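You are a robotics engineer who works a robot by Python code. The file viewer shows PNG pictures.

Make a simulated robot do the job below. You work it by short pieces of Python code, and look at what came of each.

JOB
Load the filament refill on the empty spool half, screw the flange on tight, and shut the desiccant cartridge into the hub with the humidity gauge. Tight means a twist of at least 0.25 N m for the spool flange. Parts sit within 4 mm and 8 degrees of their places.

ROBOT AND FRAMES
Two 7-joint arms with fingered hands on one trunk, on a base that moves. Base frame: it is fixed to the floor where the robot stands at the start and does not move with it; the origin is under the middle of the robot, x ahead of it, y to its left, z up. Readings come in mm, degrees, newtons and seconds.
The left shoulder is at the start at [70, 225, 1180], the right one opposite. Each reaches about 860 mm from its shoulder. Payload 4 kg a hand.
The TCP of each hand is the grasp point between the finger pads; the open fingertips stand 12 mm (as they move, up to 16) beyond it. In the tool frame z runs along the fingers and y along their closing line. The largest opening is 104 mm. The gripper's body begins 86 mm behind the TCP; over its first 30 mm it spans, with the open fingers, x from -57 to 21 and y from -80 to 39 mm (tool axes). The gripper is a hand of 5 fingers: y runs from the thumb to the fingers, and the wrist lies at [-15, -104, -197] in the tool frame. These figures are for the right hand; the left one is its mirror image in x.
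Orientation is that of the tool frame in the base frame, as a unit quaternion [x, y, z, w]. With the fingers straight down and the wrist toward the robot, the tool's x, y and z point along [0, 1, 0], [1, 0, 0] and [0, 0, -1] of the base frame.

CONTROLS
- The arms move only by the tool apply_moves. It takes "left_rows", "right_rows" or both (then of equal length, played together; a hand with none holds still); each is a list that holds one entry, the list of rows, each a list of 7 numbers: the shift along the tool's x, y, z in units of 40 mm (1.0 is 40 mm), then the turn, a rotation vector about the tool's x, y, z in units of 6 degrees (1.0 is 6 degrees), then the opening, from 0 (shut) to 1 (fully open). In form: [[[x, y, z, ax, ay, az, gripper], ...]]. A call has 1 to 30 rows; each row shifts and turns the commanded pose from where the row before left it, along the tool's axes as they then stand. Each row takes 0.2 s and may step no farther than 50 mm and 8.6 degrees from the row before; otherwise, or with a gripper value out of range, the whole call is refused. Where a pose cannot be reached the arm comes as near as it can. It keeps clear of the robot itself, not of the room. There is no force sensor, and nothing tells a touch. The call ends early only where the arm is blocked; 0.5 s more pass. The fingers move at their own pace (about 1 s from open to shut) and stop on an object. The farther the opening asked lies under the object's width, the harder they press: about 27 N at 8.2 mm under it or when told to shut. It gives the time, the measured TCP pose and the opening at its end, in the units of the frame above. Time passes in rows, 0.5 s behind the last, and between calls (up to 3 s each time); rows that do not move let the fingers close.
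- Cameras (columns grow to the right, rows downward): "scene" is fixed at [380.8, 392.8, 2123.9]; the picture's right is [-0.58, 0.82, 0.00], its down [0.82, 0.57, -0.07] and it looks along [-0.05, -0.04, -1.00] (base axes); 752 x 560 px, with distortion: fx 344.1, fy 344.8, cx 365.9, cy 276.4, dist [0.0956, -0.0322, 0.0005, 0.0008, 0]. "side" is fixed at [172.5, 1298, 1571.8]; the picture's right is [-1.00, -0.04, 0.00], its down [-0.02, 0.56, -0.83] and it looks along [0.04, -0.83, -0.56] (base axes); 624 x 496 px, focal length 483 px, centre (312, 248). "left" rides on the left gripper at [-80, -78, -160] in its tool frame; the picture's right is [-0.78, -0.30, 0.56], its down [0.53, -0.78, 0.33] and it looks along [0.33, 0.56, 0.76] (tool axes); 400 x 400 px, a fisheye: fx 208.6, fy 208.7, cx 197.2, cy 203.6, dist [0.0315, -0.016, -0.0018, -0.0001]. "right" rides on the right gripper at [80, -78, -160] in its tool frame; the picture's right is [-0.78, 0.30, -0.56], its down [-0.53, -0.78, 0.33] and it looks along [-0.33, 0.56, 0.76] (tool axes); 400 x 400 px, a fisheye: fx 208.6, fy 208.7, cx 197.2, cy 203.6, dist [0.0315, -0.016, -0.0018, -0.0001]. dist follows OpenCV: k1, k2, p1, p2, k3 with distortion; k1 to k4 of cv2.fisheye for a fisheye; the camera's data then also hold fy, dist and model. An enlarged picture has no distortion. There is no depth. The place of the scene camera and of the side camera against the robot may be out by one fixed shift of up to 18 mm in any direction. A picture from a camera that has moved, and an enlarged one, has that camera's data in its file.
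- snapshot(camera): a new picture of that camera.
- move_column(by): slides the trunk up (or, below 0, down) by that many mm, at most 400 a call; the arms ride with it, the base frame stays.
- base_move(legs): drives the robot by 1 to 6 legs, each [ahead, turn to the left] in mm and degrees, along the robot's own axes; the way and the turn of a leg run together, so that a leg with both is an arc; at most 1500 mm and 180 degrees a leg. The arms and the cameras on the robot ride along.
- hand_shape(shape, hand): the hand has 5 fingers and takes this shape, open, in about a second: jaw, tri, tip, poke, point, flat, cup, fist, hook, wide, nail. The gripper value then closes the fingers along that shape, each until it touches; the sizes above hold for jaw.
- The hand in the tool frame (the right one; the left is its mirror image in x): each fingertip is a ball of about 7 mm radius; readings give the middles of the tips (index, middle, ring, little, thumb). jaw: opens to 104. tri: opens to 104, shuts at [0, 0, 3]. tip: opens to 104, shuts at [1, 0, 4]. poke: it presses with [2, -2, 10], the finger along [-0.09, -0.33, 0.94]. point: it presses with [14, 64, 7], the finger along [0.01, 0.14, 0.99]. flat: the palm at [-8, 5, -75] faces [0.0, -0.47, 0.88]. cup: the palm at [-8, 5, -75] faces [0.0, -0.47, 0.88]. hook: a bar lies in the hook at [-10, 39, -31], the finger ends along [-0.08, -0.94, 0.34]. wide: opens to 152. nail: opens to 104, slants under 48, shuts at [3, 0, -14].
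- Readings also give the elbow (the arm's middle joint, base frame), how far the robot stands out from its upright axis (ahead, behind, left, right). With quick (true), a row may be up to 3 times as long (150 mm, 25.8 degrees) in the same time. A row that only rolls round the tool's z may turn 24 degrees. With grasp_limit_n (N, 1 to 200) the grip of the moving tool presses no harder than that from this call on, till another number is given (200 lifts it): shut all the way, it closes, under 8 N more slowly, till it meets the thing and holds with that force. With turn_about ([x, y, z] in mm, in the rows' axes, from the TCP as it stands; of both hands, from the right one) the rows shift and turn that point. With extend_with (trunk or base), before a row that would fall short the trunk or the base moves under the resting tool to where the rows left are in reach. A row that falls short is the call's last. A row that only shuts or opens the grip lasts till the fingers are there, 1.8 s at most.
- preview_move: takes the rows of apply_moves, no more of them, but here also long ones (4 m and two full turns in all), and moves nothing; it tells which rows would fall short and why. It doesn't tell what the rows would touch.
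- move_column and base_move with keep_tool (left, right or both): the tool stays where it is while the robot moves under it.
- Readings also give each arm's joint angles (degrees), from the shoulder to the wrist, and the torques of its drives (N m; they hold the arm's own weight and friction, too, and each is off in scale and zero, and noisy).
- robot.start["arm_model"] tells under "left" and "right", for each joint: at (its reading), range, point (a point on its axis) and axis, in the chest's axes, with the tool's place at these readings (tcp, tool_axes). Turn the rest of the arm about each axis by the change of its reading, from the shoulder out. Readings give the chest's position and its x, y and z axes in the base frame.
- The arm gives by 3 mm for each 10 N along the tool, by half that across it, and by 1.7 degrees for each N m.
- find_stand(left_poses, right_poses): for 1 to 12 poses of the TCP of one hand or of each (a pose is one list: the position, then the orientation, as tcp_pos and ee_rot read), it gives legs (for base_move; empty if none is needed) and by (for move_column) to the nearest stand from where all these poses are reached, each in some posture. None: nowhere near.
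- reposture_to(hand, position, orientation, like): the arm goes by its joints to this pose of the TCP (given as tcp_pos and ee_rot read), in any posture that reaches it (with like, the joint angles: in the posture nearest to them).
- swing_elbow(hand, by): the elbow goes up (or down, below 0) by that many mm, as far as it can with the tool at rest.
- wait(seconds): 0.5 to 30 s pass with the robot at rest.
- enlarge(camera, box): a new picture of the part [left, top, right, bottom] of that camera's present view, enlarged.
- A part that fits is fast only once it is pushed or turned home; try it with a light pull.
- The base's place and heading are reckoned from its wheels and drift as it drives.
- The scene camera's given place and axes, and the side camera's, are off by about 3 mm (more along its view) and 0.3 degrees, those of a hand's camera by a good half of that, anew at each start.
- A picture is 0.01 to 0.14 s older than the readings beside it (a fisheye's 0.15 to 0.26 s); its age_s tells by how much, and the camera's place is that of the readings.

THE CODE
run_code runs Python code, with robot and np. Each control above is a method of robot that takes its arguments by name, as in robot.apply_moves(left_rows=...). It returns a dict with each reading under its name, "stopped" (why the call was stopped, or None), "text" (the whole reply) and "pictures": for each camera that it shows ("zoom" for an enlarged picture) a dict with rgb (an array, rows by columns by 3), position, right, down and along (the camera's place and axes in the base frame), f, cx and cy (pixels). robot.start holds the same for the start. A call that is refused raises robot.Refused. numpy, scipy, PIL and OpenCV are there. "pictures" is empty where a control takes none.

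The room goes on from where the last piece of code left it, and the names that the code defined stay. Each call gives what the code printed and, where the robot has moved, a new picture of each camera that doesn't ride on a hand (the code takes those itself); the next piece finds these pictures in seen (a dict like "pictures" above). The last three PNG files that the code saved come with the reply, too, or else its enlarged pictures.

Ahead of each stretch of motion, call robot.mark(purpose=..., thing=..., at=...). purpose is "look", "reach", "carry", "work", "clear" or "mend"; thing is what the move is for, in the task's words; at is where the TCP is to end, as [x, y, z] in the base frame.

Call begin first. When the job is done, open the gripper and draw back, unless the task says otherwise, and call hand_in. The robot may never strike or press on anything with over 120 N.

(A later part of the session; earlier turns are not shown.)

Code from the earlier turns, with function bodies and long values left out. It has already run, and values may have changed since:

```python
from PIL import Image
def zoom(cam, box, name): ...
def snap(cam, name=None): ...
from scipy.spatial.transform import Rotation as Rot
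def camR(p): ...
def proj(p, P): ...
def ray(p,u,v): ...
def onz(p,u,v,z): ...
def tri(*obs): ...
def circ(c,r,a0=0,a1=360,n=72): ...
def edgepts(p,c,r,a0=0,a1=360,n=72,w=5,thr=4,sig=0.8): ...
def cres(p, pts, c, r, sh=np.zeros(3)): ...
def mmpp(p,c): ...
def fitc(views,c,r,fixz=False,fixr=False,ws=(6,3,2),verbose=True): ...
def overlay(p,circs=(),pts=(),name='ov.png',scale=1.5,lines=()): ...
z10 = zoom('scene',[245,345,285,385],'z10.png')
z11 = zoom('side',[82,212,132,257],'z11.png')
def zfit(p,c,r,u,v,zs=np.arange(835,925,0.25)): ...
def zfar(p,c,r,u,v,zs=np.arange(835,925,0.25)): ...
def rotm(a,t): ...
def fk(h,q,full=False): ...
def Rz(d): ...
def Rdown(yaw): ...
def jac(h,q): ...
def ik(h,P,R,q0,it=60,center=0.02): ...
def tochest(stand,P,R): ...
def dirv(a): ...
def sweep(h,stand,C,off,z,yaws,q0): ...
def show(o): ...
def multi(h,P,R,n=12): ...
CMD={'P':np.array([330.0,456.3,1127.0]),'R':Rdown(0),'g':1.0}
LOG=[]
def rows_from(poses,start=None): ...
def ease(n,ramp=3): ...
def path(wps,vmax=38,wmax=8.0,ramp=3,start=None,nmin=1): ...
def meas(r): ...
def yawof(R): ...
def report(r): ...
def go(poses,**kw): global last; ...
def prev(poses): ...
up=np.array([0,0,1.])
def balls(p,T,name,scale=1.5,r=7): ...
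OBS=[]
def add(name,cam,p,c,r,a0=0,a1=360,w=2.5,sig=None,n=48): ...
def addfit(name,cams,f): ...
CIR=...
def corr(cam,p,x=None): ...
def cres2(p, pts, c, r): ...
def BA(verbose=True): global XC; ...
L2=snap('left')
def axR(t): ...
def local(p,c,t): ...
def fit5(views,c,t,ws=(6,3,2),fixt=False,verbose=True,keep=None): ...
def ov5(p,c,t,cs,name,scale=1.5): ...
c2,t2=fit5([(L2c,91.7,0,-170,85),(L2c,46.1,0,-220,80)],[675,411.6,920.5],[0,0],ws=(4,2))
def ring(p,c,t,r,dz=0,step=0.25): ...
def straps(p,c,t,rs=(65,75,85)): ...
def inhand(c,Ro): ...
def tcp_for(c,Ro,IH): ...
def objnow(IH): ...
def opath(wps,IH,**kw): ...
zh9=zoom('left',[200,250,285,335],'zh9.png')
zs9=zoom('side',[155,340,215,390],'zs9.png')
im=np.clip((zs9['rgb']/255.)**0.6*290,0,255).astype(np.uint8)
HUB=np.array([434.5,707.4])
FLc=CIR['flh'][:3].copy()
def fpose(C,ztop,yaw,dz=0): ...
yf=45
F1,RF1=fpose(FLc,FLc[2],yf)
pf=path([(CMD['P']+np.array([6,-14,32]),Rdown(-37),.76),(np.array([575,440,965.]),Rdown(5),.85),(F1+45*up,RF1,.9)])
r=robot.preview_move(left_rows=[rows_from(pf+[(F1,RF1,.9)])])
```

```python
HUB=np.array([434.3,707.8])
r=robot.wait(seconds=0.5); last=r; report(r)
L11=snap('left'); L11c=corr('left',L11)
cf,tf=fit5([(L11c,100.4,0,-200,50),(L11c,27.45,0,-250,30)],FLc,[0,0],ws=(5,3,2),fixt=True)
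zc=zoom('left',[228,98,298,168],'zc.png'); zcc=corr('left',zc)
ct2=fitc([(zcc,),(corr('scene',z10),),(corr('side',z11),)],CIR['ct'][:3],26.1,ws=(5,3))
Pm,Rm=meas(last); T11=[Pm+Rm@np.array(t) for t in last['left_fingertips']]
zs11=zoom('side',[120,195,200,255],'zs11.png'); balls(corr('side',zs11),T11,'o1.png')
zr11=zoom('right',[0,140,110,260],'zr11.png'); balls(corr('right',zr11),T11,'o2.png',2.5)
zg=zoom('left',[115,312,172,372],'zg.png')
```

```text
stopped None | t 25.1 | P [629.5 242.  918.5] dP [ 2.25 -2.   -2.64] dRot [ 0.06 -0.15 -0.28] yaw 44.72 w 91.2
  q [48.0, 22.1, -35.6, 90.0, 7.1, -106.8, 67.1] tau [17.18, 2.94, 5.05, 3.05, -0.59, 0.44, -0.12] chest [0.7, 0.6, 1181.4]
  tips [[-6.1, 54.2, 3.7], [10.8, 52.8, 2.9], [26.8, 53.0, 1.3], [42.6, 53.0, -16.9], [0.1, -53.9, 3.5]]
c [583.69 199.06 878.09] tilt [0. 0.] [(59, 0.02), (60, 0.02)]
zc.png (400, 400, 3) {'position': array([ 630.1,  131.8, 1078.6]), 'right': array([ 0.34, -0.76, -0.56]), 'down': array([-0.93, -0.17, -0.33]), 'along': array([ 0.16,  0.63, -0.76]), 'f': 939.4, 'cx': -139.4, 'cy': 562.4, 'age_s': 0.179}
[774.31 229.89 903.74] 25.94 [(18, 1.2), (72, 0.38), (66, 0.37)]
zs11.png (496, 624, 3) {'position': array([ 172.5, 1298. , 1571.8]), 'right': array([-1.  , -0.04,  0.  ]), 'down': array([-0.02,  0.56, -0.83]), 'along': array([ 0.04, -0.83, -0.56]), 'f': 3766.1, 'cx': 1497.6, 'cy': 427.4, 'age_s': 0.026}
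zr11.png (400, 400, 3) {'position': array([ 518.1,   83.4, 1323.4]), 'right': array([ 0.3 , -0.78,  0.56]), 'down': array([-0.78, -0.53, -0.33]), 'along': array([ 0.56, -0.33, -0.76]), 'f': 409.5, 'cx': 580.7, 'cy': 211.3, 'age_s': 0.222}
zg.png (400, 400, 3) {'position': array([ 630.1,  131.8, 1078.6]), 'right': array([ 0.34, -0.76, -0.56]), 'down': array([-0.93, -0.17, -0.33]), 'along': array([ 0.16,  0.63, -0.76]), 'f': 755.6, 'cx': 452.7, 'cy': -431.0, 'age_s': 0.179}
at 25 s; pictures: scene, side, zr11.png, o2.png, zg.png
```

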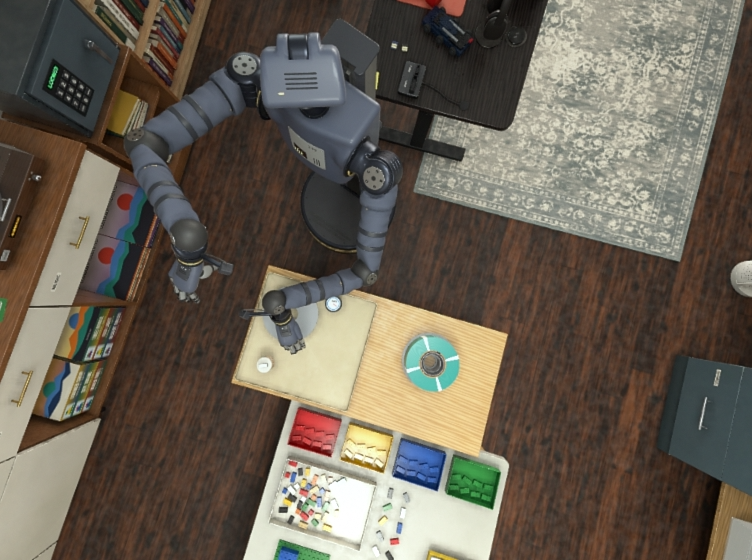

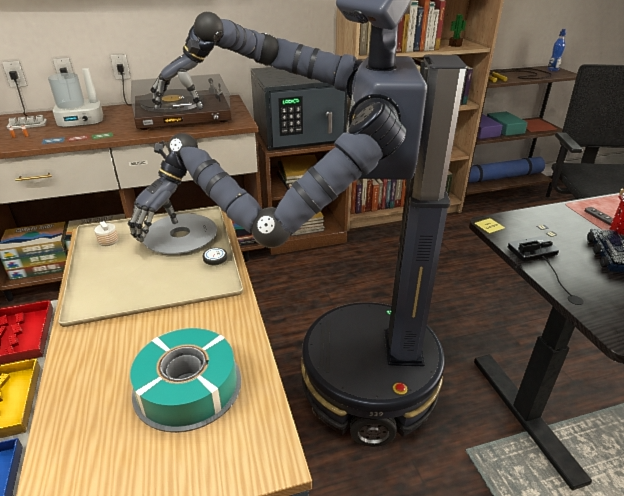

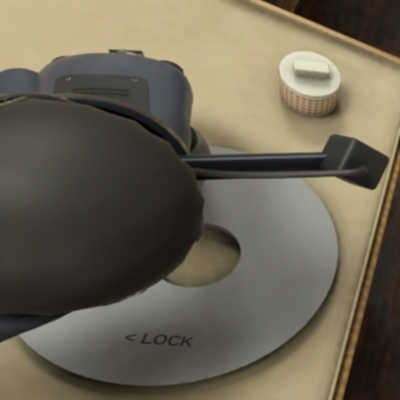

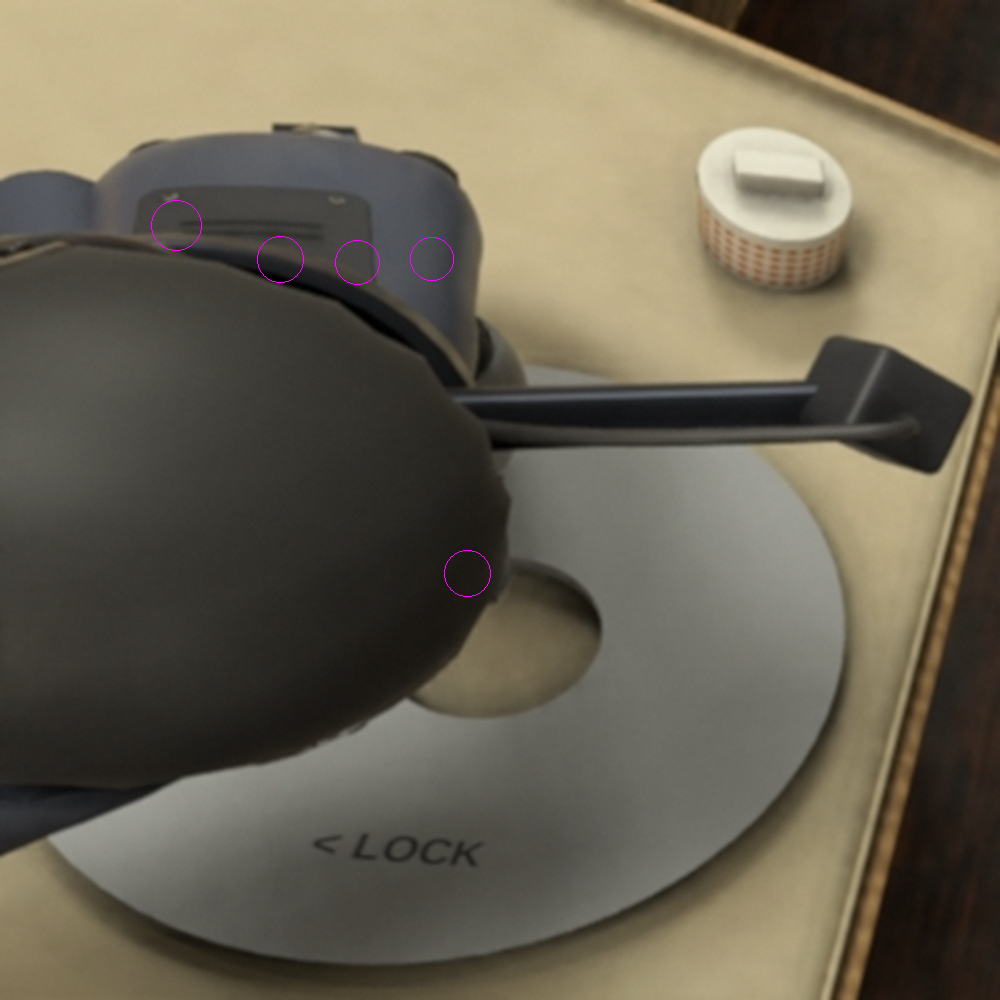

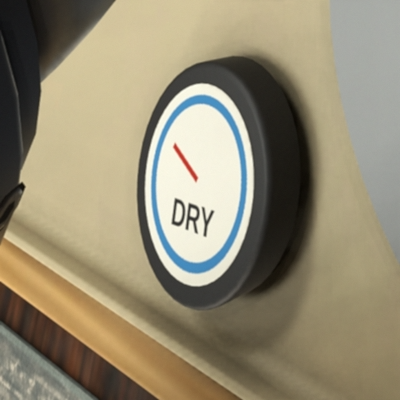

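```python
r=robot.preview_move(left_rows=[[[0,0,0,0,0,0,.9]]]); tp=np.array(r['left fingertips at the last pose, as now bent (base frame)'])
ft=np.array(last['left_fingertips'])
print('preview TCP',(tp-ft@CMD['R'].T).mean(0),'CMD',CMD['P'],'meas',Pm)
add('fl','left',L11,cf,100.4,-200,50,w=2); add('flh','left',L11,cf,27.45,-250,30,w=2)
def add2(name,cam,p,c,r,a0=0,a1=360,w=3,n=48):
    e=edgepts(corr(cam,p),c,r,a0,a1,n=n,w=w); OBS.append((name,cam,p,e)); return len(e)
OBS.pop(); OBS.pop()
add2('fl','left',L11,cf,100.4,-200,50,w=2); add2('flh','left',L11,cf,27.45,-250,30,w=2)
g=fitc([(corr('left',zg),)],CIR['ga'][:3]+[0,2,2],25.25,fixr=True,ws=(10,5,3)); add2('ga','left',zg,g[0],25.25)
k=fitc([(zcc,)],CIR['ct'][:3]+[0,1.5,2],26.1,fixr=True,ws=(8,4,3)); add2('ct','left',zc,k[0],26.1)
add2('rf','left',L2,c2,91.7,-170,85,w=2)
BA()
balls(corr('side',zs11),T11,'o1.png'); overlay(zcc,[k[:2]],name='o2.png',scale=2)
```

```text
preview TCP [627.19 244.41 920.1 ] CMD [627.25 244.   921.14] meas [629.5 242.  918.5]
[463.92 306.49 881.26] 25.25 [(72, 0.0)]
[775.56 233.95 903.52] 26.1 [(72, 0.24)]
fl [584.32 200.15 877.94  99.74] +- [0.28 0.36 0.46 0.1 ]
flh [584.38 200.05 877.83  27.25] +- [0.28 0.35 0.46 0.06]
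rf [674.47 413.59 921.68  91.1 ] +- [0.27 0.27 0.42 0.12]
rfo [674.94 413.08 921.69  45.79] +- [0.27 0.3  0.44 0.1 ]
ga [465.92 305.77 882.13  25.07] +- [0.24 0.32 0.43 0.07]
hb [433.59 709.08 923.52  37.23] +- [0.42 0.35 0.6  0.1 ]
hi [433.57 709.08 910.4   31.02] +- [0.42 0.35 0.6  0.1 ]
ct [772.84 233.6  905.72  25.8 ] +- [0.37 0.37 0.47 0.09]
shift [6.08 2.66 9.93]
[[-1.27  1.06 -0.31 -0.18 -0.04 -0.14]
 [ 1.19 -0.11 -2.19  0.15 -0.07  0.  ]
 [ 0.54 -1.35 -1.14  0.12  0.17  0.31]
 [-1.91 -1.04 -0.62  0.    0.1  -0.15]]
cost 83.1503592124385
at 25 s; pictures: scene, side, o1.png, o2.png
```

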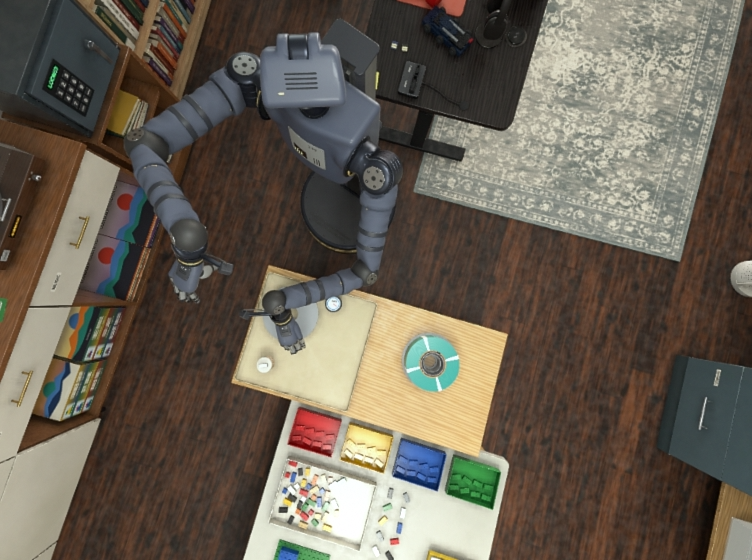

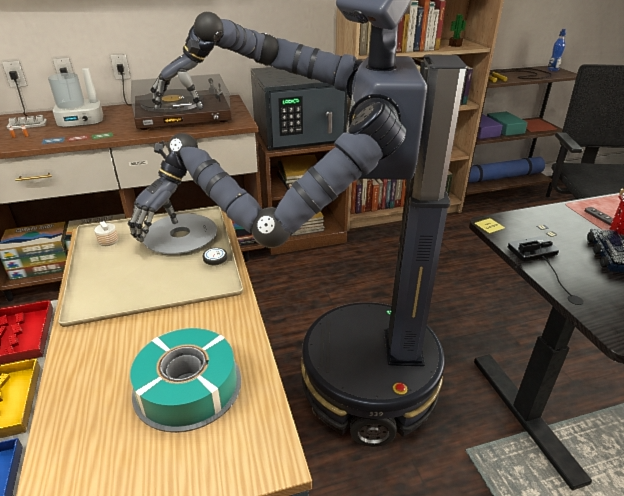

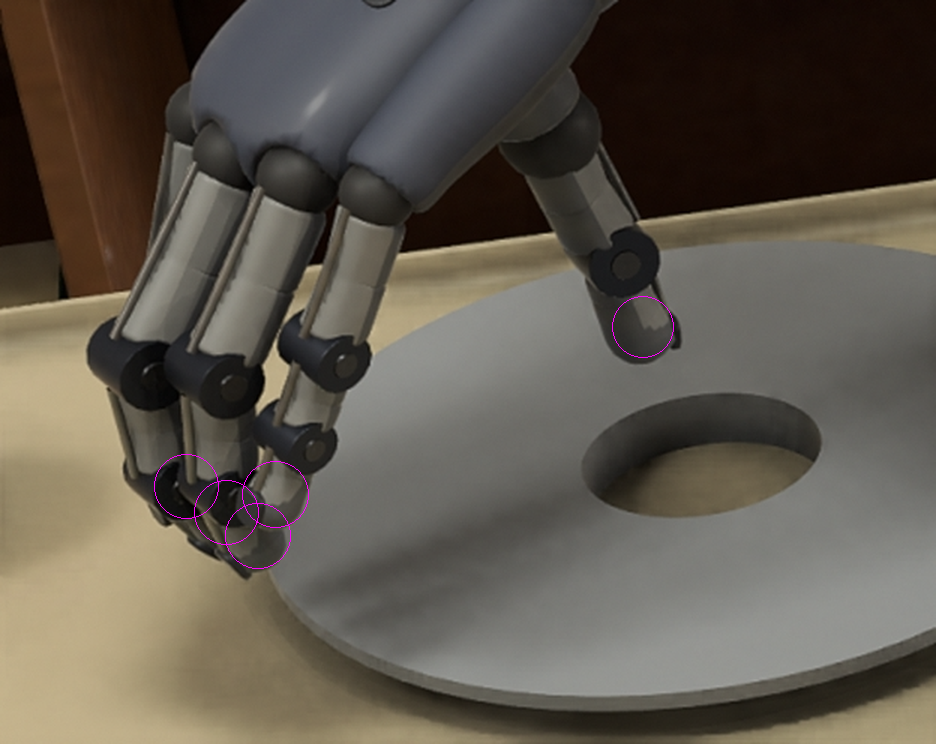

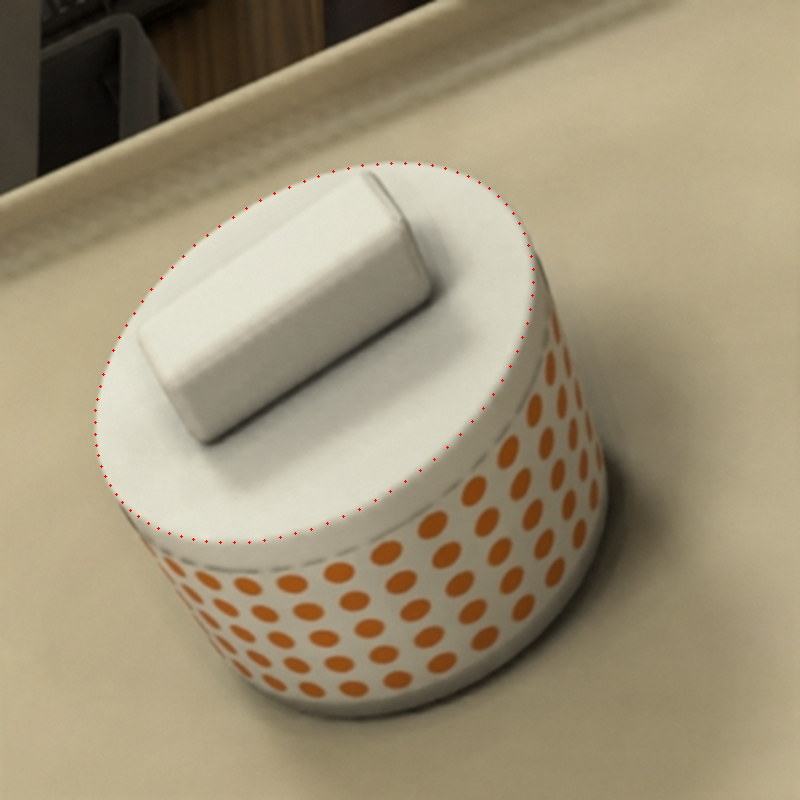

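```python
CMD['P']=CMD['P']+np.array([0,0.3,-1.0])
FLc=CIR['flh'][:3].copy()
F1,RF1=fpose(FLc,FLc[2],yf)
F1c=F1+np.array([-1.2,1.2,1.0]); print(F1,F1c)
go(path([(F1c+14*up,RF1,.88),(F1c,RF1,.86)],vmax=14))
zs12=zoom('side',[120,195,225,275],'zs12.png')
L12=snap('left'); L12c=corr('left',L12)
cf,tf=fit5([(L12c,99.8,0,-200,30),(L12c,27.25,0,-250,20)],FLc,[0,0],ws=(5,3,2),fixt=True)
Pm,Rm=meas(last); print('flange in tool',Rm.T@(cf-Pm))
```

```text
[627.44 247.35 877.83] [626.24 248.55 878.83]
stopped None | t 26.2 | P [626.9 248.1 877.3] dP [ 0.66 -0.45 -1.53] dRot [ 0.11 -0.04 -0.28] yaw 44.72 w 88.0
  q [44.5, 23.3, -36.9, 88.7, 6.8, -102.0, 69.3] tau [16.6, 3.14, 5.19, 3.17, -0.68, 0.45, -0.07] chest [-0.9, 0.1, 1180.6]
  tips [[-5.8, 50.8, 3.4], [10.8, 52.8, 2.9], [27.2, 52.4, -0.5], [42.2, 49.4, -15.3], [-0.1, -52.2, 2.8]]
zs12.png (496, 624, 3) {'position': array([ 172.5, 1298. , 1571.8]), 'right': array([-1.  , -0.04,  0.  ]), 'down': array([-0.02,  0.56, -0.83]), 'along': array([ 0.04, -0.83, -0.56]), 'f': 2869.4, 'cx': 1141.0, 'cy': 325.3, 'age_s': 0.046}
c [585.4  199.39 876.01] tilt [0. 0.] [(44, 0.03), (59, 0.02)]
flange in tool [ -5.42 -63.76   1.17]
at 26 s; pictures: scene, side, zs12.png
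```

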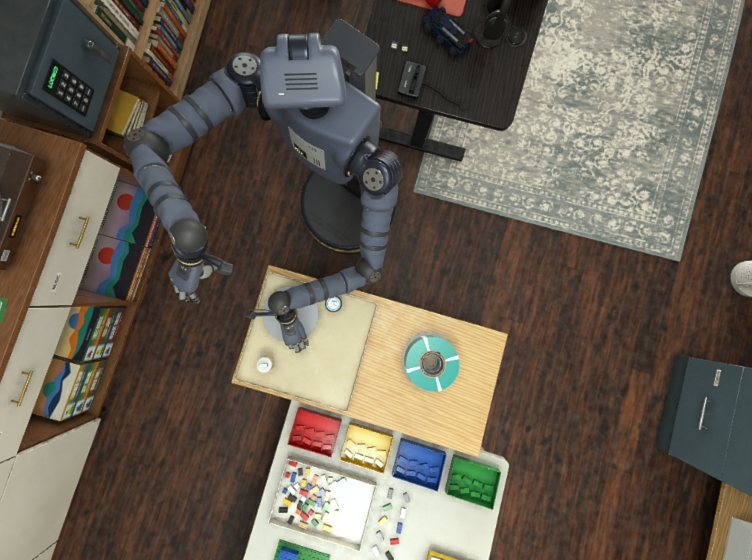

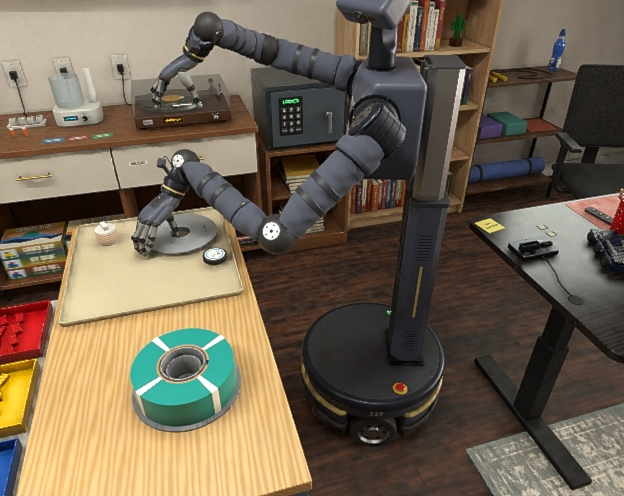

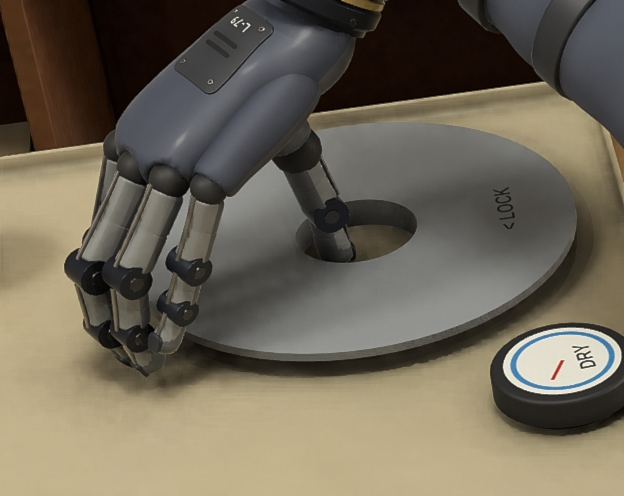

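```python
Pg=CMD['P']-1.0*up
go([(Pg,RF1,.8),(Pg,RF1,0.0)])
robot.mark(purpose='carry',thing='spool flange',at=[float(x) for x in fpose(HUB,932,130)[0]])
go(path([(Pg+30*up,RF1,0)],vmax=10))
zs13=zoom('side',[120,185,225,275],'zs13.png'); zs13c=corr('side',zs13)
L13=snap('left'); L13c=corr('left',L13); Image.fromarray(L13['rgb']).resize((800,800),Image.LANCZOS).save('L13.png')
cf,tf=fit5([(L13c,99.8,0,-200,30),(L13c,27.25,0,-250,20)],FLc+31*up,[0,0],ws=(8,5,3,2))
Pm,Rm=meas(last); print('flange in tool',Rm.T@(cf-Pm))
cs,ts=fit5([(zs13c,99.8,0,80,250),(zs13c,27.25,0,90,270)],cf,tf,ws=(5,3,2))
```

```text
stopped None | t 28.3 | P [626.9 248.3 877.8] dP [ 0.66 -0.25 -0.03] dRot [ 0.06 -0.15 -0.28] yaw 44.72 w 68.0
  q [44.3, 23.5, -36.8, 89.1, 6.8, -102.1, 69.3] tau [17.04, 2.98, 5.22, 3.17, -0.64, 0.47, -0.05] chest [-1.1, 0.2, 1180.6]
  tips [[-5.5, 35.8, 4.5], [11.4, 35.5, 3.3], [28.4, 32.5, 0.2], [42.7, 41.5, -12.3], [-1.7, -44.6, 3.8]]
stopped None | t 29.6 | P [624.7 247.8 907.7] dP [-1.54 -0.75 -0.13] dRot [ 0.12 -0.3  -0.18] yaw 44.82 w 59.1
  q [46.5, 23.4, -35.9, 91.0, 7.5, -105.9, 67.9] tau [18.48, 2.55, 5.22, 3.16, -0.7, 0.47, -0.05] chest [-0.9, 0.2, 1180.6]
  tips [[-5.9, 31.7, 2.9], [11.4, 30.8, 3.0], [27.1, 34.5, 0.2], [42.5, 35.7, -12.1], [-0.6, -41.8, 3.2]]
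zs13.png (496, 624, 3) {'position': array([ 172.5, 1298. , 1571.8]), 'right': array([-1.  , -0.04,  0.  ]), 'down': array([-0.02,  0.56, -0.83]), 'along': array([ 0.04, -0.83, -0.56]), 'f': 2660.9, 'cx': 1080.8, 'cy': 347.2, 'age_s': 0.053}
c [584.   197.54 903.96] tilt [ -5.39 -18.36] [(52, 0.05), (60, 0.01)]
flange in tool [ -6.95 -64.31   3.42]
c [583.82 197.26 903.15] tilt [ -5.48 -18.72] [(60, 0.07), (60, 0.05)]
at 30 s; pictures: scene, side, zs13.png, L13.png
```

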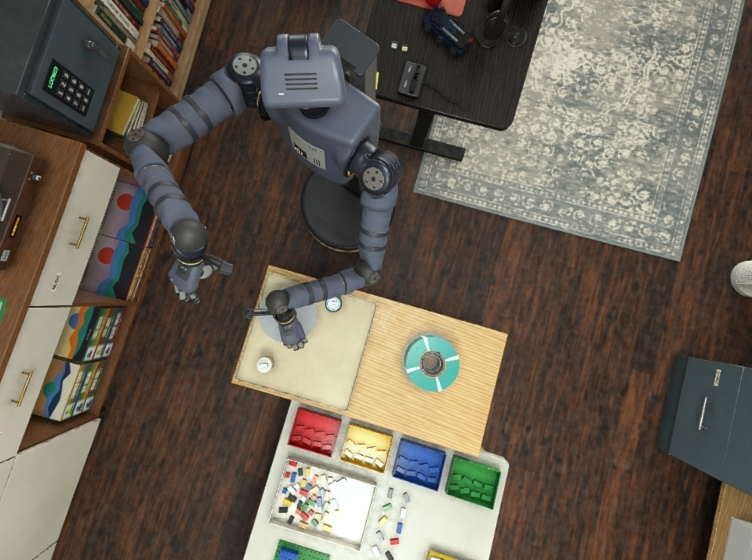

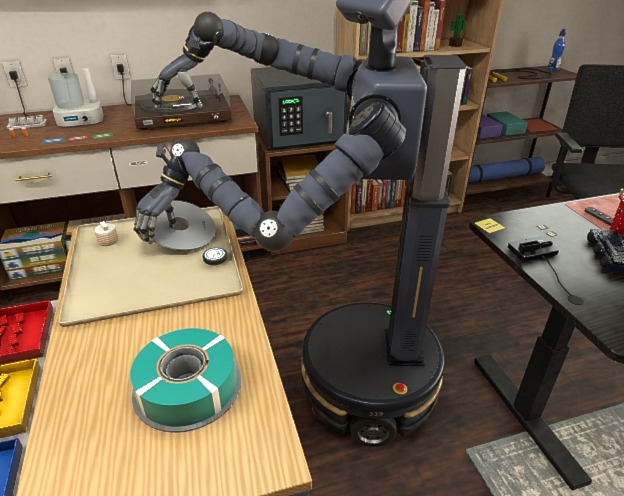

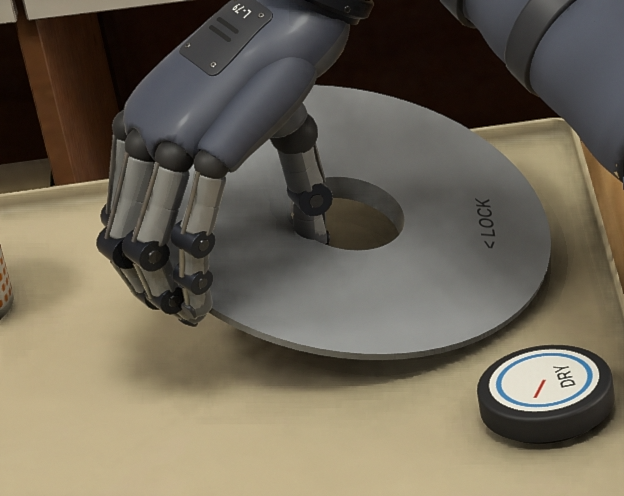

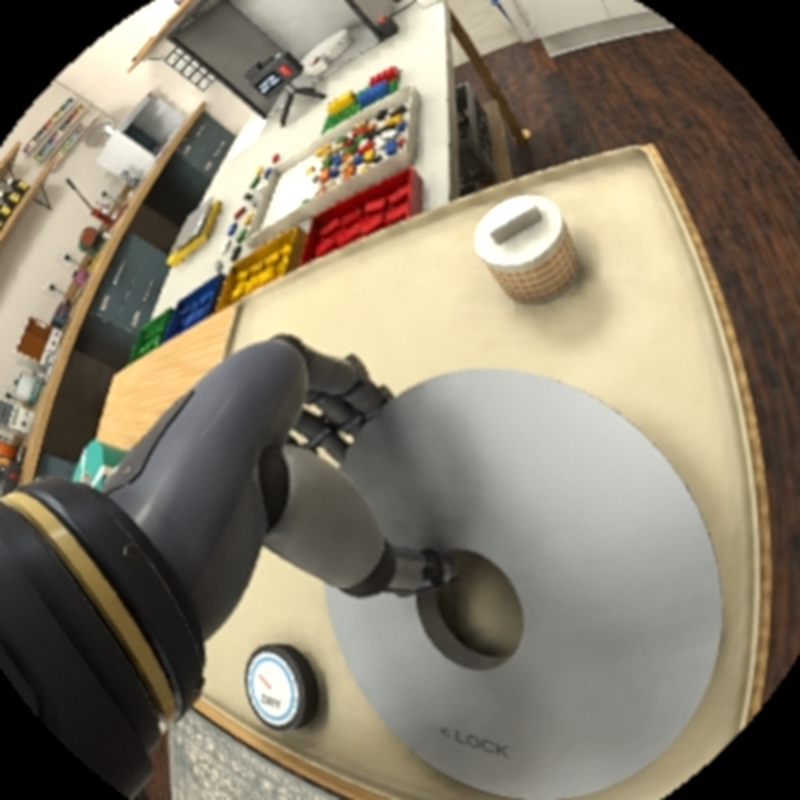

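```python
def tipsin(r,c,t):
    Pm,Rm=meas(r); out=[]
    for n,q in zip('index middle ring little thumb'.split(),r['left_fingertips']):
        v=axR(t).T@(Pm+Rm@np.array(q)-c); print(f'  {n:7s} r {np.hypot(*v[:2]):6.1f} z {v[2]:6.1f} ang {np.degrees(np.arctan2(v[1],v[0])):6.1f}')
tipsin(last,(cf+cs)/2,(tf+ts)/2)
print('before closing'); tipsin(LOG[-3][1],FLc,[0,0])
r=robot.wait(seconds=0.5); last=r; report(r)
L14=snap('left'); L14c=corr('left',L14)
cf2,tf2=fit5([(L14c,99.8,0,-200,30),(L14c,27.25,0,-250,20)],cf,tf,ws=(8,5,3,2))
za14=zoom('left',[135,170,215,250],'za14.png')
Image.fromarray(np.clip((za14['rgb']/255.)**0.7*280,0,255).astype(np.uint8)).resize((900,900),Image.BICUBIC).save('e1.png')
zs14=zoom('side',[128,205,178,250],'zs14.png')
zt14=zoom('scene',[255,295,325,365],'zt14.png')
```

```text
index   r   95.2 z  -13.7 ang   46.6
  middle  r   96.7 z   -8.7 ang   56.5
  ring    r  104.7 z   -2.1 ang   63.7
  little  r  112.0 z   13.8 ang   68.5
  thumb   r   23.5 z   -1.1 ang   60.7
before closing
  index   r  114.8 z   -3.8 ang   43.9
  middle  r  117.8 z   -3.3 ang   52.0
  ring    r  120.6 z    0.1 ang   59.8
  little  r  122.5 z   14.9 ang   67.0
  thumb   r   12.5 z   -3.4 ang   63.9
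stopped None | t 30.1 | P [625.5 247.  907.8] dP [-0.74 -1.55 -0.03] dRot [ 0.04  0.11 -0.28] yaw 44.72 w 59.3
  q [46.8, 23.3, -35.8, 90.7, 7.8, -106.1, 67.6] tau [17.98, 2.25, 5.25, 3.46, -0.62, 0.41, -0.06] chest [-0.8, 0.1, 1180.6]
  tips [[-5.9, 31.7, 2.9], [10.5, 31.8, 3.2], [27.1, 34.5, 0.2], [41.9, 34.5, -12.0], [-0.6, -41.8, 3.2]]
c [585.26 198.64 904.92] tilt [ -5.68 -18.31] [(52, 0.13), (60, 0.02)]
za14.png (400, 400, 3) {'position': array([ 627.7,  136.3, 1068.5]), 'right': array([ 0.34, -0.76, -0.56]), 'down': array([-0.93, -0.17, -0.33]), 'along': array([ 0.16,  0.63, -0.76]), 'f': 1001.7, 'cx': 312.1, 'cy': 167.1, 'age_s': 0.181}
zs14.png (496, 624, 3) {'position': array([ 172.5, 1298. , 1571.8]), 'right': array([-1.  , -0.04,  0.  ]), 'down': array([-0.02,  0.56, -0.83]), 'along': array([ 0.04, -0.83, -0.56]), 'f': 5321.9, 'cx': 2064.5, 'cy': 474.0, 'age_s': 0.028}
zt14.png (561, 752, 3) {'position': array([ 380.8,  392.8, 2123.9]), 'right': array([-0.58,  0.82,  0.  ]), 'down': array([ 0.82,  0.57, -0.07]), 'along': array([-0.05, -0.04, -1.  ]), 'f': 2780.7, 'cx': 984.0, 'cy': -148.4, 'age_s': 0.031}
at 30 s; pictures: scene, side, e1.png, zs14.png, zt14.png
```

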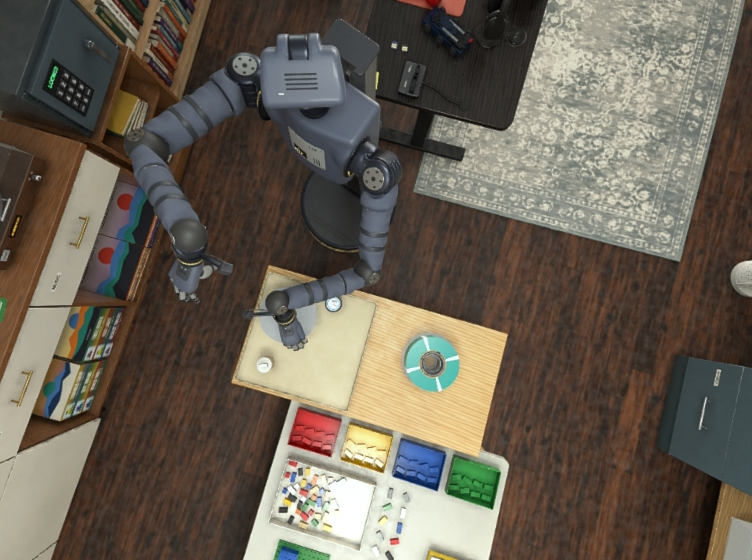

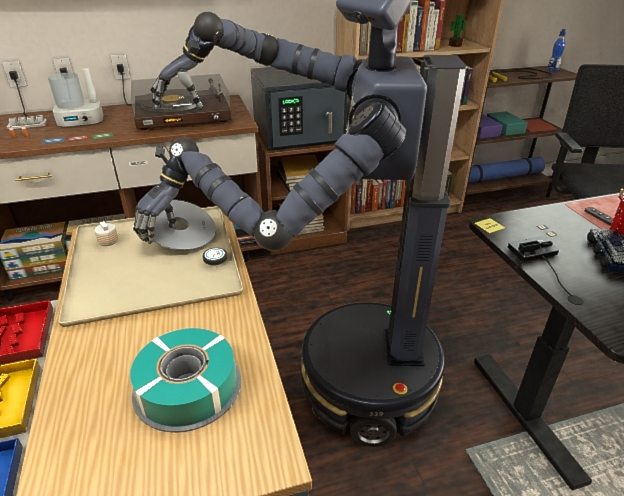

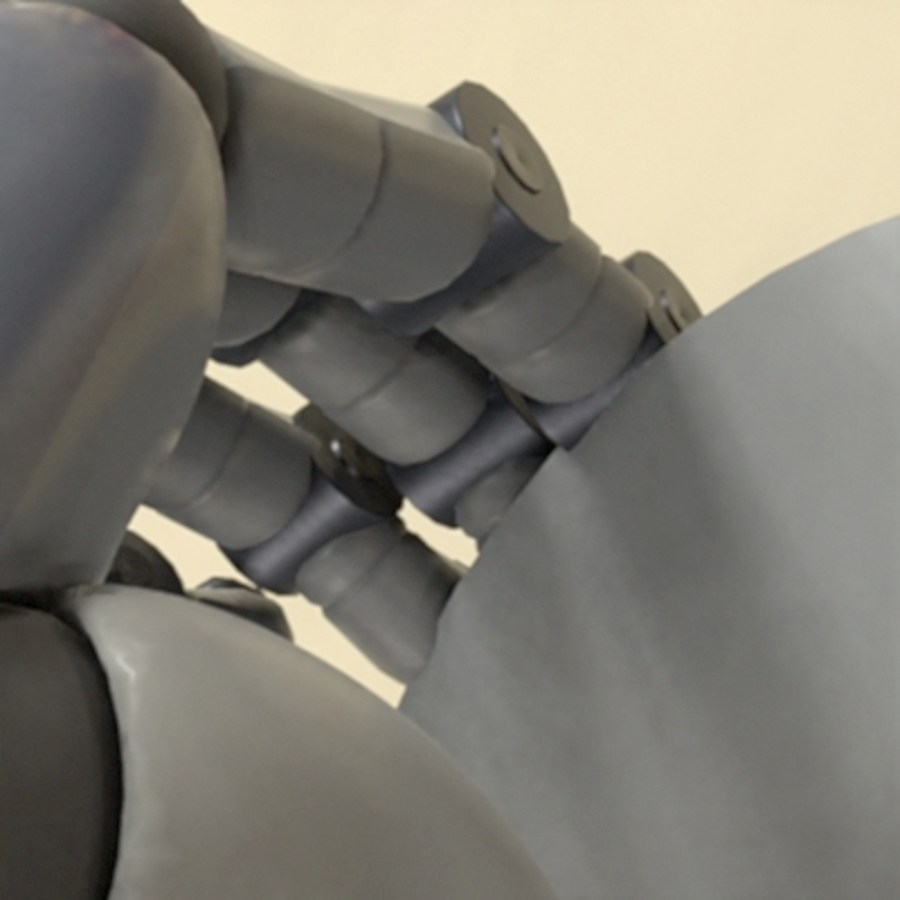

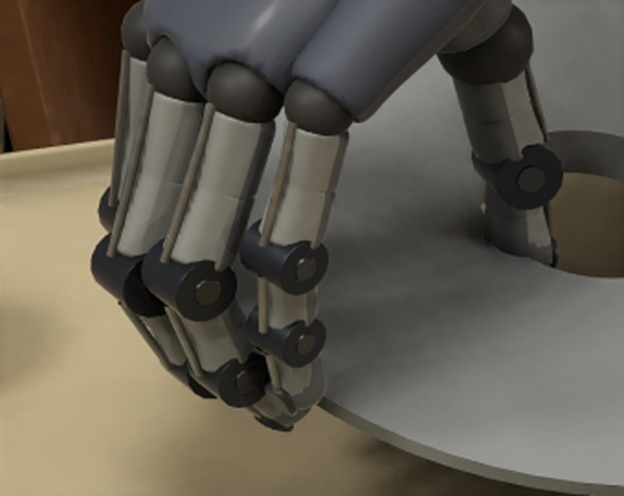

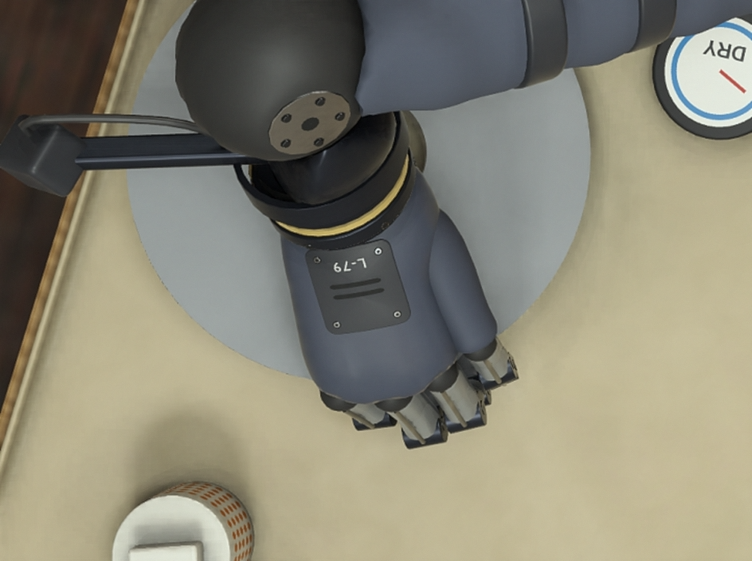

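```python
robot.mark(purpose='mend',thing='spool flange',at=[float(x) for x in Pg+2*up])
go(path([(Pg+2*up,RF1,0)],vmax=8)+[(Pg+2*up,RF1,.86)])
zs15=zoom('side',[120,195,225,275],'zs15.png'); zs15c=corr('side',zs15)
L15=snap('left'); L15c=corr('left',L15)
cf,tf=fit5([(L15c,99.8,0,-200,30),(L15c,27.25,0,-250,20)],FLc,[0,0],ws=(10,6,3,2))
cs,ts=fit5([(zs15c,99.8,0,80,290),(zs15c,27.25,0,90,270)],cf,tf,ws=(6,3,2))
zt15=zoom('scene',[255,280,325,350],'zt15.png'); zt15c=corr('scene',zt15)
cb,tb=fit5([(zs15c,99.8,0,80,290),(zs15c,27.25,0,90,270),(zt15c,99.8,0,-90,15),(zt15c,99.8,0,80,115),(zt15c,99.8,0,-190,-120)],cf,tf,ws=(6,3,2))
tipsin(last,cb,tb)
```

```text
stopped None | t 32.0 | P [625.8 247.8 880.4] dP [-0.44 -0.75  0.57] dRot [-0.04 -0.11 -0.18] yaw 44.82 w 90.7
  q [44.3, 23.1, -36.3, 89.2, 6.5, -102.6, 68.8] tau [16.64, 3.08, 5.05, 2.91, -0.66, 0.43, -0.06] chest [-1.0, 0.1, 1180.6]
  tips [[-5.6, 51.7, 5.2], [10.9, 50.5, 3.5], [27.4, 52.1, 0.0], [43.2, 49.8, -14.7], [-0.3, -53.1, 2.8]]
zs15.png (496, 624, 3) {'position': array([ 172.5, 1298. , 1571.8]), 'right': array([-1.  , -0.04,  0.  ]), 'down': array([-0.02,  0.56, -0.83]), 'along': array([ 0.04, -0.83, -0.56]), 'f': 2869.4, 'cx': 1141.0, 'cy': 325.3, 'age_s': 0.029}
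c [583.06 206.6  877.55] tilt [-0.04 -0.1 ] [(47, 0.18), (60, 0.02)]
c [583.51 204.34 876.09] tilt [-0.01 -0.03] [(57, 0.06), (60, 0.05)]
zt15.png (561, 752, 3) {'position': array([ 380.8,  392.8, 2123.9]), 'right': array([-0.58,  0.82,  0.  ]), 'down': array([ 0.82,  0.57, -0.07]), 'along': array([-0.05, -0.04, -1.  ]), 'f': 2777.6, 'cx': 984.0, 'cy': -28.9, 'age_s': 0.032}
c [582.66 206.93 877.67] tilt [0.12 0.08] [(58, 0.07), (60, 0.05), (51, 0.16), (60, 0.07), (23, 0.29)]
  index   r  111.3 z   -2.4 ang   41.2
  middle  r  110.3 z   -0.8 ang   49.7
  ring    r  114.5 z    2.6 ang   57.9
  little  r  116.9 z   17.2 ang   65.8
  thumb   r    6.5 z   -0.1 ang   29.5
at 32 s; pictures: scene, side, zs15.png, zt15.png
```

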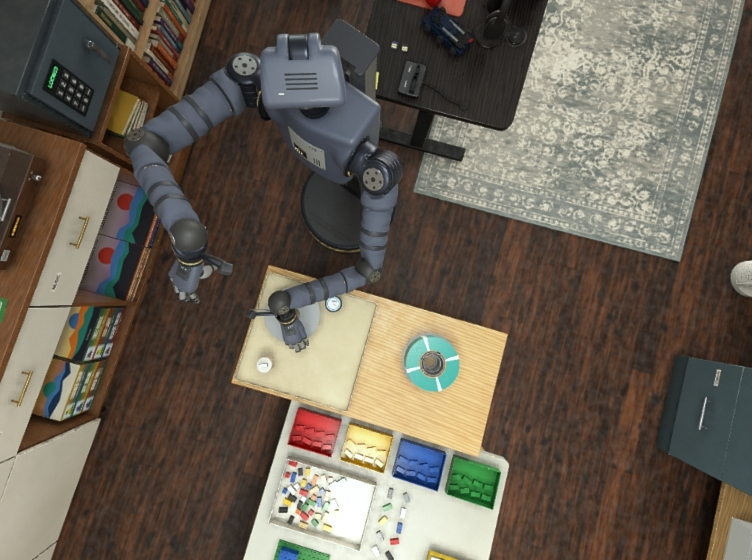

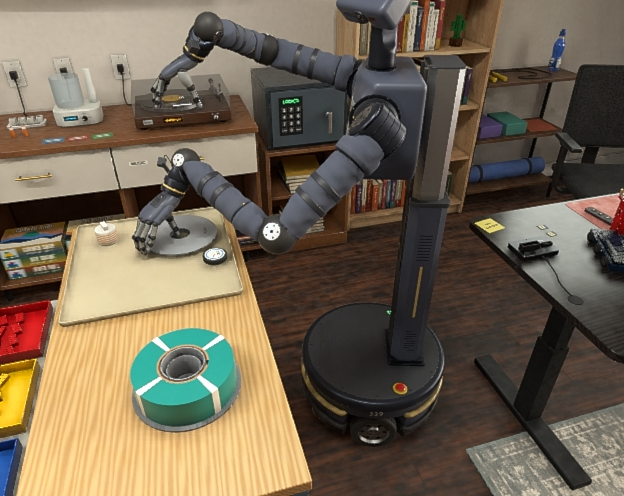

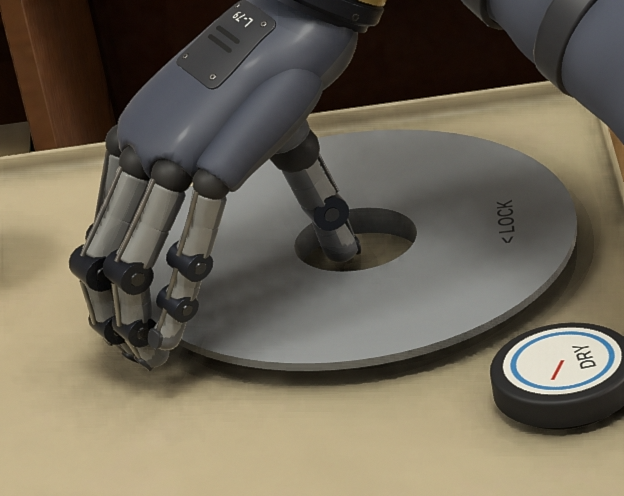

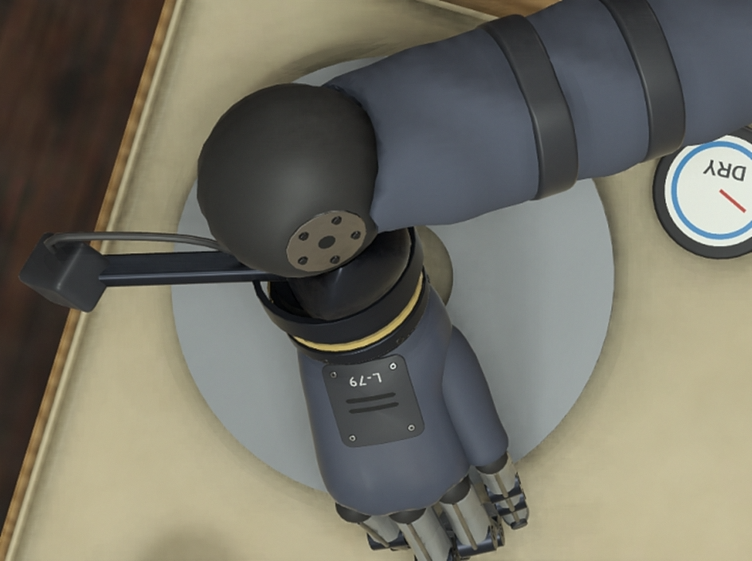

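```python
FLc=np.array([582.8,206.8,877.7])
LEAN=Rot.from_rotvec(np.radians([-3,-5,0])).as_matrix()
def gpose(C,ztop,yaw,dz=0.5):
    R=Rdown(yaw); return np.r_[C[:2],ztop+dz]+R@np.array([1,63.6,0]),R@LEAN
F2,RF2=gpose(FLc,FLc[2],yf)
F2c=F2+np.array([0.3,0.6,0.0])
robot.mark(purpose='mend',thing='spool flange',at=[float(x) for x in F2])
go(path([(F2c,RF2,.82)],vmax=3,wmax=2,ramp=2))
tipsin(last,FLc,[0,0])
L16=snap('left'); L16c=corr('left',L16)
cf,tf=fit5([(L16c,99.8,0,-200,30),(L16c,27.25,0,-250,20)],FLc,[0,0],ws=(6,3,2))
tipsin(last,cf,tf)
zs16=zoom('side',[125,215,195,270],'zs16.png')
Pm,Rm=meas(last); balls(corr('side',zs16),[Pm+Rm@np.array(t) for t in last['left_fingertips']],'o1.png')
```

```text
stopped None | t 33.2 | P [626.5 252.5 878.3] dP [-0.86 -0.58  0.1 ] dRot [-0.03  0.05 -0.22] yaw 44.91 w 87.7
  q [40.6, 25.2, -35.0, 93.5, 4.8, -98.2, 71.7] tau [15.84, 3.26, 5.24, 3.1, -0.62, 0.53, -0.03] chest [-1.1, 0.1, 1180.6]
  tips [[-5.9, 50.1, 4.0], [11.1, 50.5, 4.1], [27.9, 50.0, 0.0], [42.0, 49.5, -15.3], [-1.0, -50.7, 3.3]]
  index   r  113.5 z   -0.3 ang   42.5
  middle  r  114.6 z   -1.9 ang   51.0
  ring    r  117.0 z    0.7 ang   59.4
  little  r  120.6 z   14.7 ang   66.6
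  thumb   r   12.7 z   -5.2 ang   46.0
c [582.95 206.7  876.73] tilt [ 0.03 -0.09] [(41, 0.03), (60, 0.01)]
  index   r  113.5 z    0.5 ang   42.6
  middle  r  114.5 z   -1.0 ang   51.1
  ring    r  117.0 z    1.6 ang   59.5
  little  r  120.7 z   15.6 ang   66.7
  thumb   r   12.7 z   -4.2 ang   46.8
zs16.png (496, 624, 3) {'position': array([ 172.5, 1298. , 1571.8]), 'right': array([-1.  , -0.04,  0.  ]), 'down': array([-0.02,  0.56, -0.83]), 'along': array([ 0.04, -0.83, -0.56]), 'f': 4304.1, 'cx': 1667.0, 'cy': 297.0, 'age_s': 0.025}
at 33 s; pictures: scene, side, zs16.png, o1.png
```

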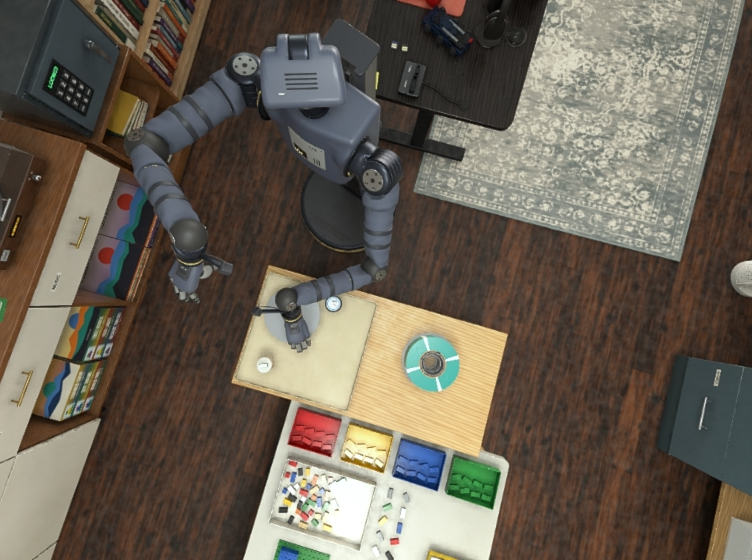

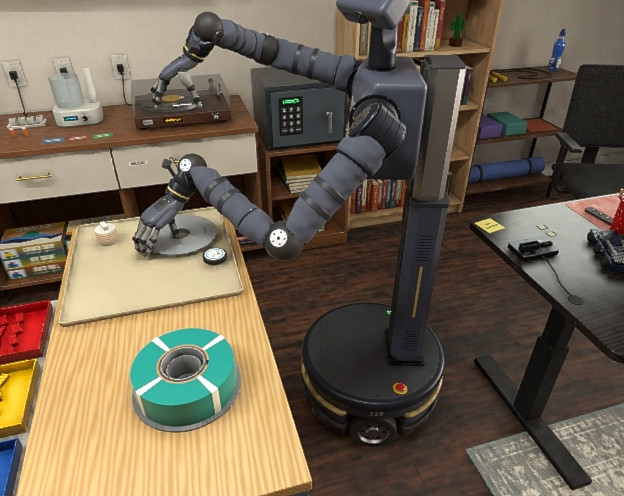

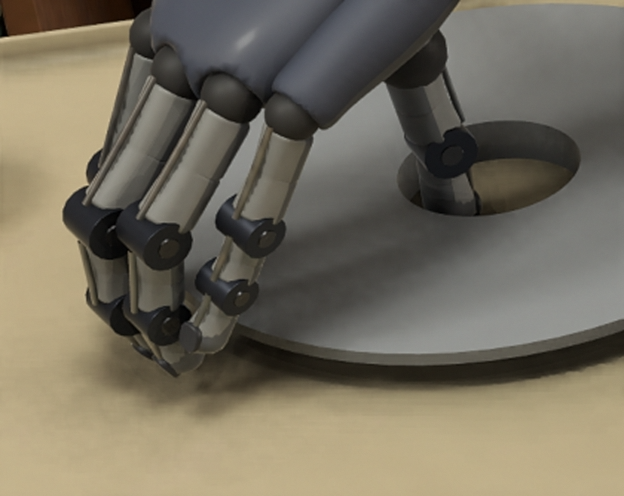

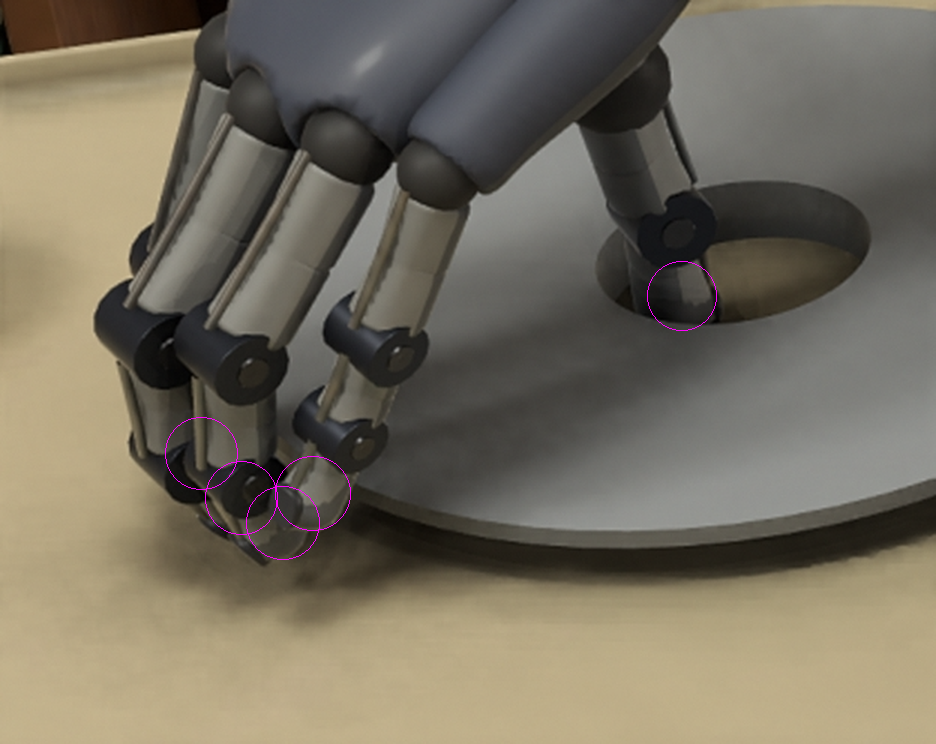

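```python
Pg=CMD['P']-0.5*up
go([(Pg,RF2,.8),(Pg,RF2,0.0)],grasp_limit_n=8)
tipsin(last,FLc,[0,0])
robot.mark(purpose='carry',thing='spool flange',at=[float(x) for x in gpose(HUB,932,130)[0]])
go(path([(Pg+25*up,RF2,0)],vmax=9))
zs17=zoom('side',[120,185,225,275],'zs17.png'); zs17c=corr('side',zs17)
L17=snap('left'); L17c=corr('left',L17)
cf,tf=fit5([(L17c,99.8,0,-200,30),(L17c,27.25,0,-250,20)],FLc+25*up,[0,0],ws=(8,5,3,2))
cs,ts=fit5([(zs17c,99.8,0,80,290),(zs17c,27.25,0,90,270)],cf,tf,ws=(5,3,2))
tipsin(last,cf,tf)
```

```text
stopped None | t 35.1 | P [626.8 252.7 878. ] dP [-0.56 -0.38  0.3 ] dRot [-0.03  0.05 -0.12] yaw 45.01 w 65.6
  q [40.7, 25.2, -35.0, 93.4, 4.8, -98.1, 71.7] tau [16.81, 3.1, 5.13, 2.95, -0.5, 0.47, -0.15] chest [-0.9, 0.1, 1180.6]
  tips [[-5.8, 40.3, 3.7], [11.5, 39.0, 4.1], [26.3, 38.0, 0.2], [43.1, 37.2, -11.8], [0.1, -41.2, 2.6]]
  index   r  104.1 z   -0.8 ang   42.4
  middle  r  103.5 z   -2.8 ang   51.9
  ring    r  105.3 z   -0.2 ang   60.2
  little  r  110.1 z   10.2 ang   69.3
  thumb   r   22.6 z   -4.4 ang   48.1
stopped None | t 36.3 | P [626.9 252.  903.8] dP [-0.46 -1.08  1.1 ] dRot [ 0.07  0.01 -0.11] yaw 45.02 w 65.7
  q [43.2, 25.7, -35.0, 95.1, 6.3, -101.5, 71.0] tau [17.55, 2.83, 5.47, 3.24, -0.66, 0.48, -0.1] chest [-0.3, -0.7, 1179.0]
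  tips [[-5.9, 39.5, 3.6], [11.5, 39.0, 4.1], [27.9, 38.2, -0.1], [43.1, 37.2, -11.8], [-0.6, -42.6, 3.2]]
zs17.png (496, 624, 3) {'position': array([ 172.5, 1298. , 1571.8]), 'right': array([-1.  , -0.04,  0.  ]), 'down': array([-0.02,  0.56, -0.83]), 'along': array([ 0.04, -0.83, -0.56]), 'f': 2660.9, 'cx': 1080.8, 'cy': 347.2, 'age_s': 0.049}
c [584.7  207.21 901.65] tilt [ 0.51 -1.  ] [(44, 0.1), (60, 0.02)]
c [585.27 203.57 899.67] tilt [ 0.47 -1.12] [(60, 0.06), (60, 0.06)]
  index   r  101.2 z   -0.7 ang   42.5
  middle  r  101.5 z   -2.6 ang   52.3
  ring    r  104.1 z    0.2 ang   61.5
  little  r  108.5 z   10.6 ang   69.9
  thumb   r   19.1 z   -3.6 ang   47.9
at 36 s; pictures: scene, side, zs17.png
```

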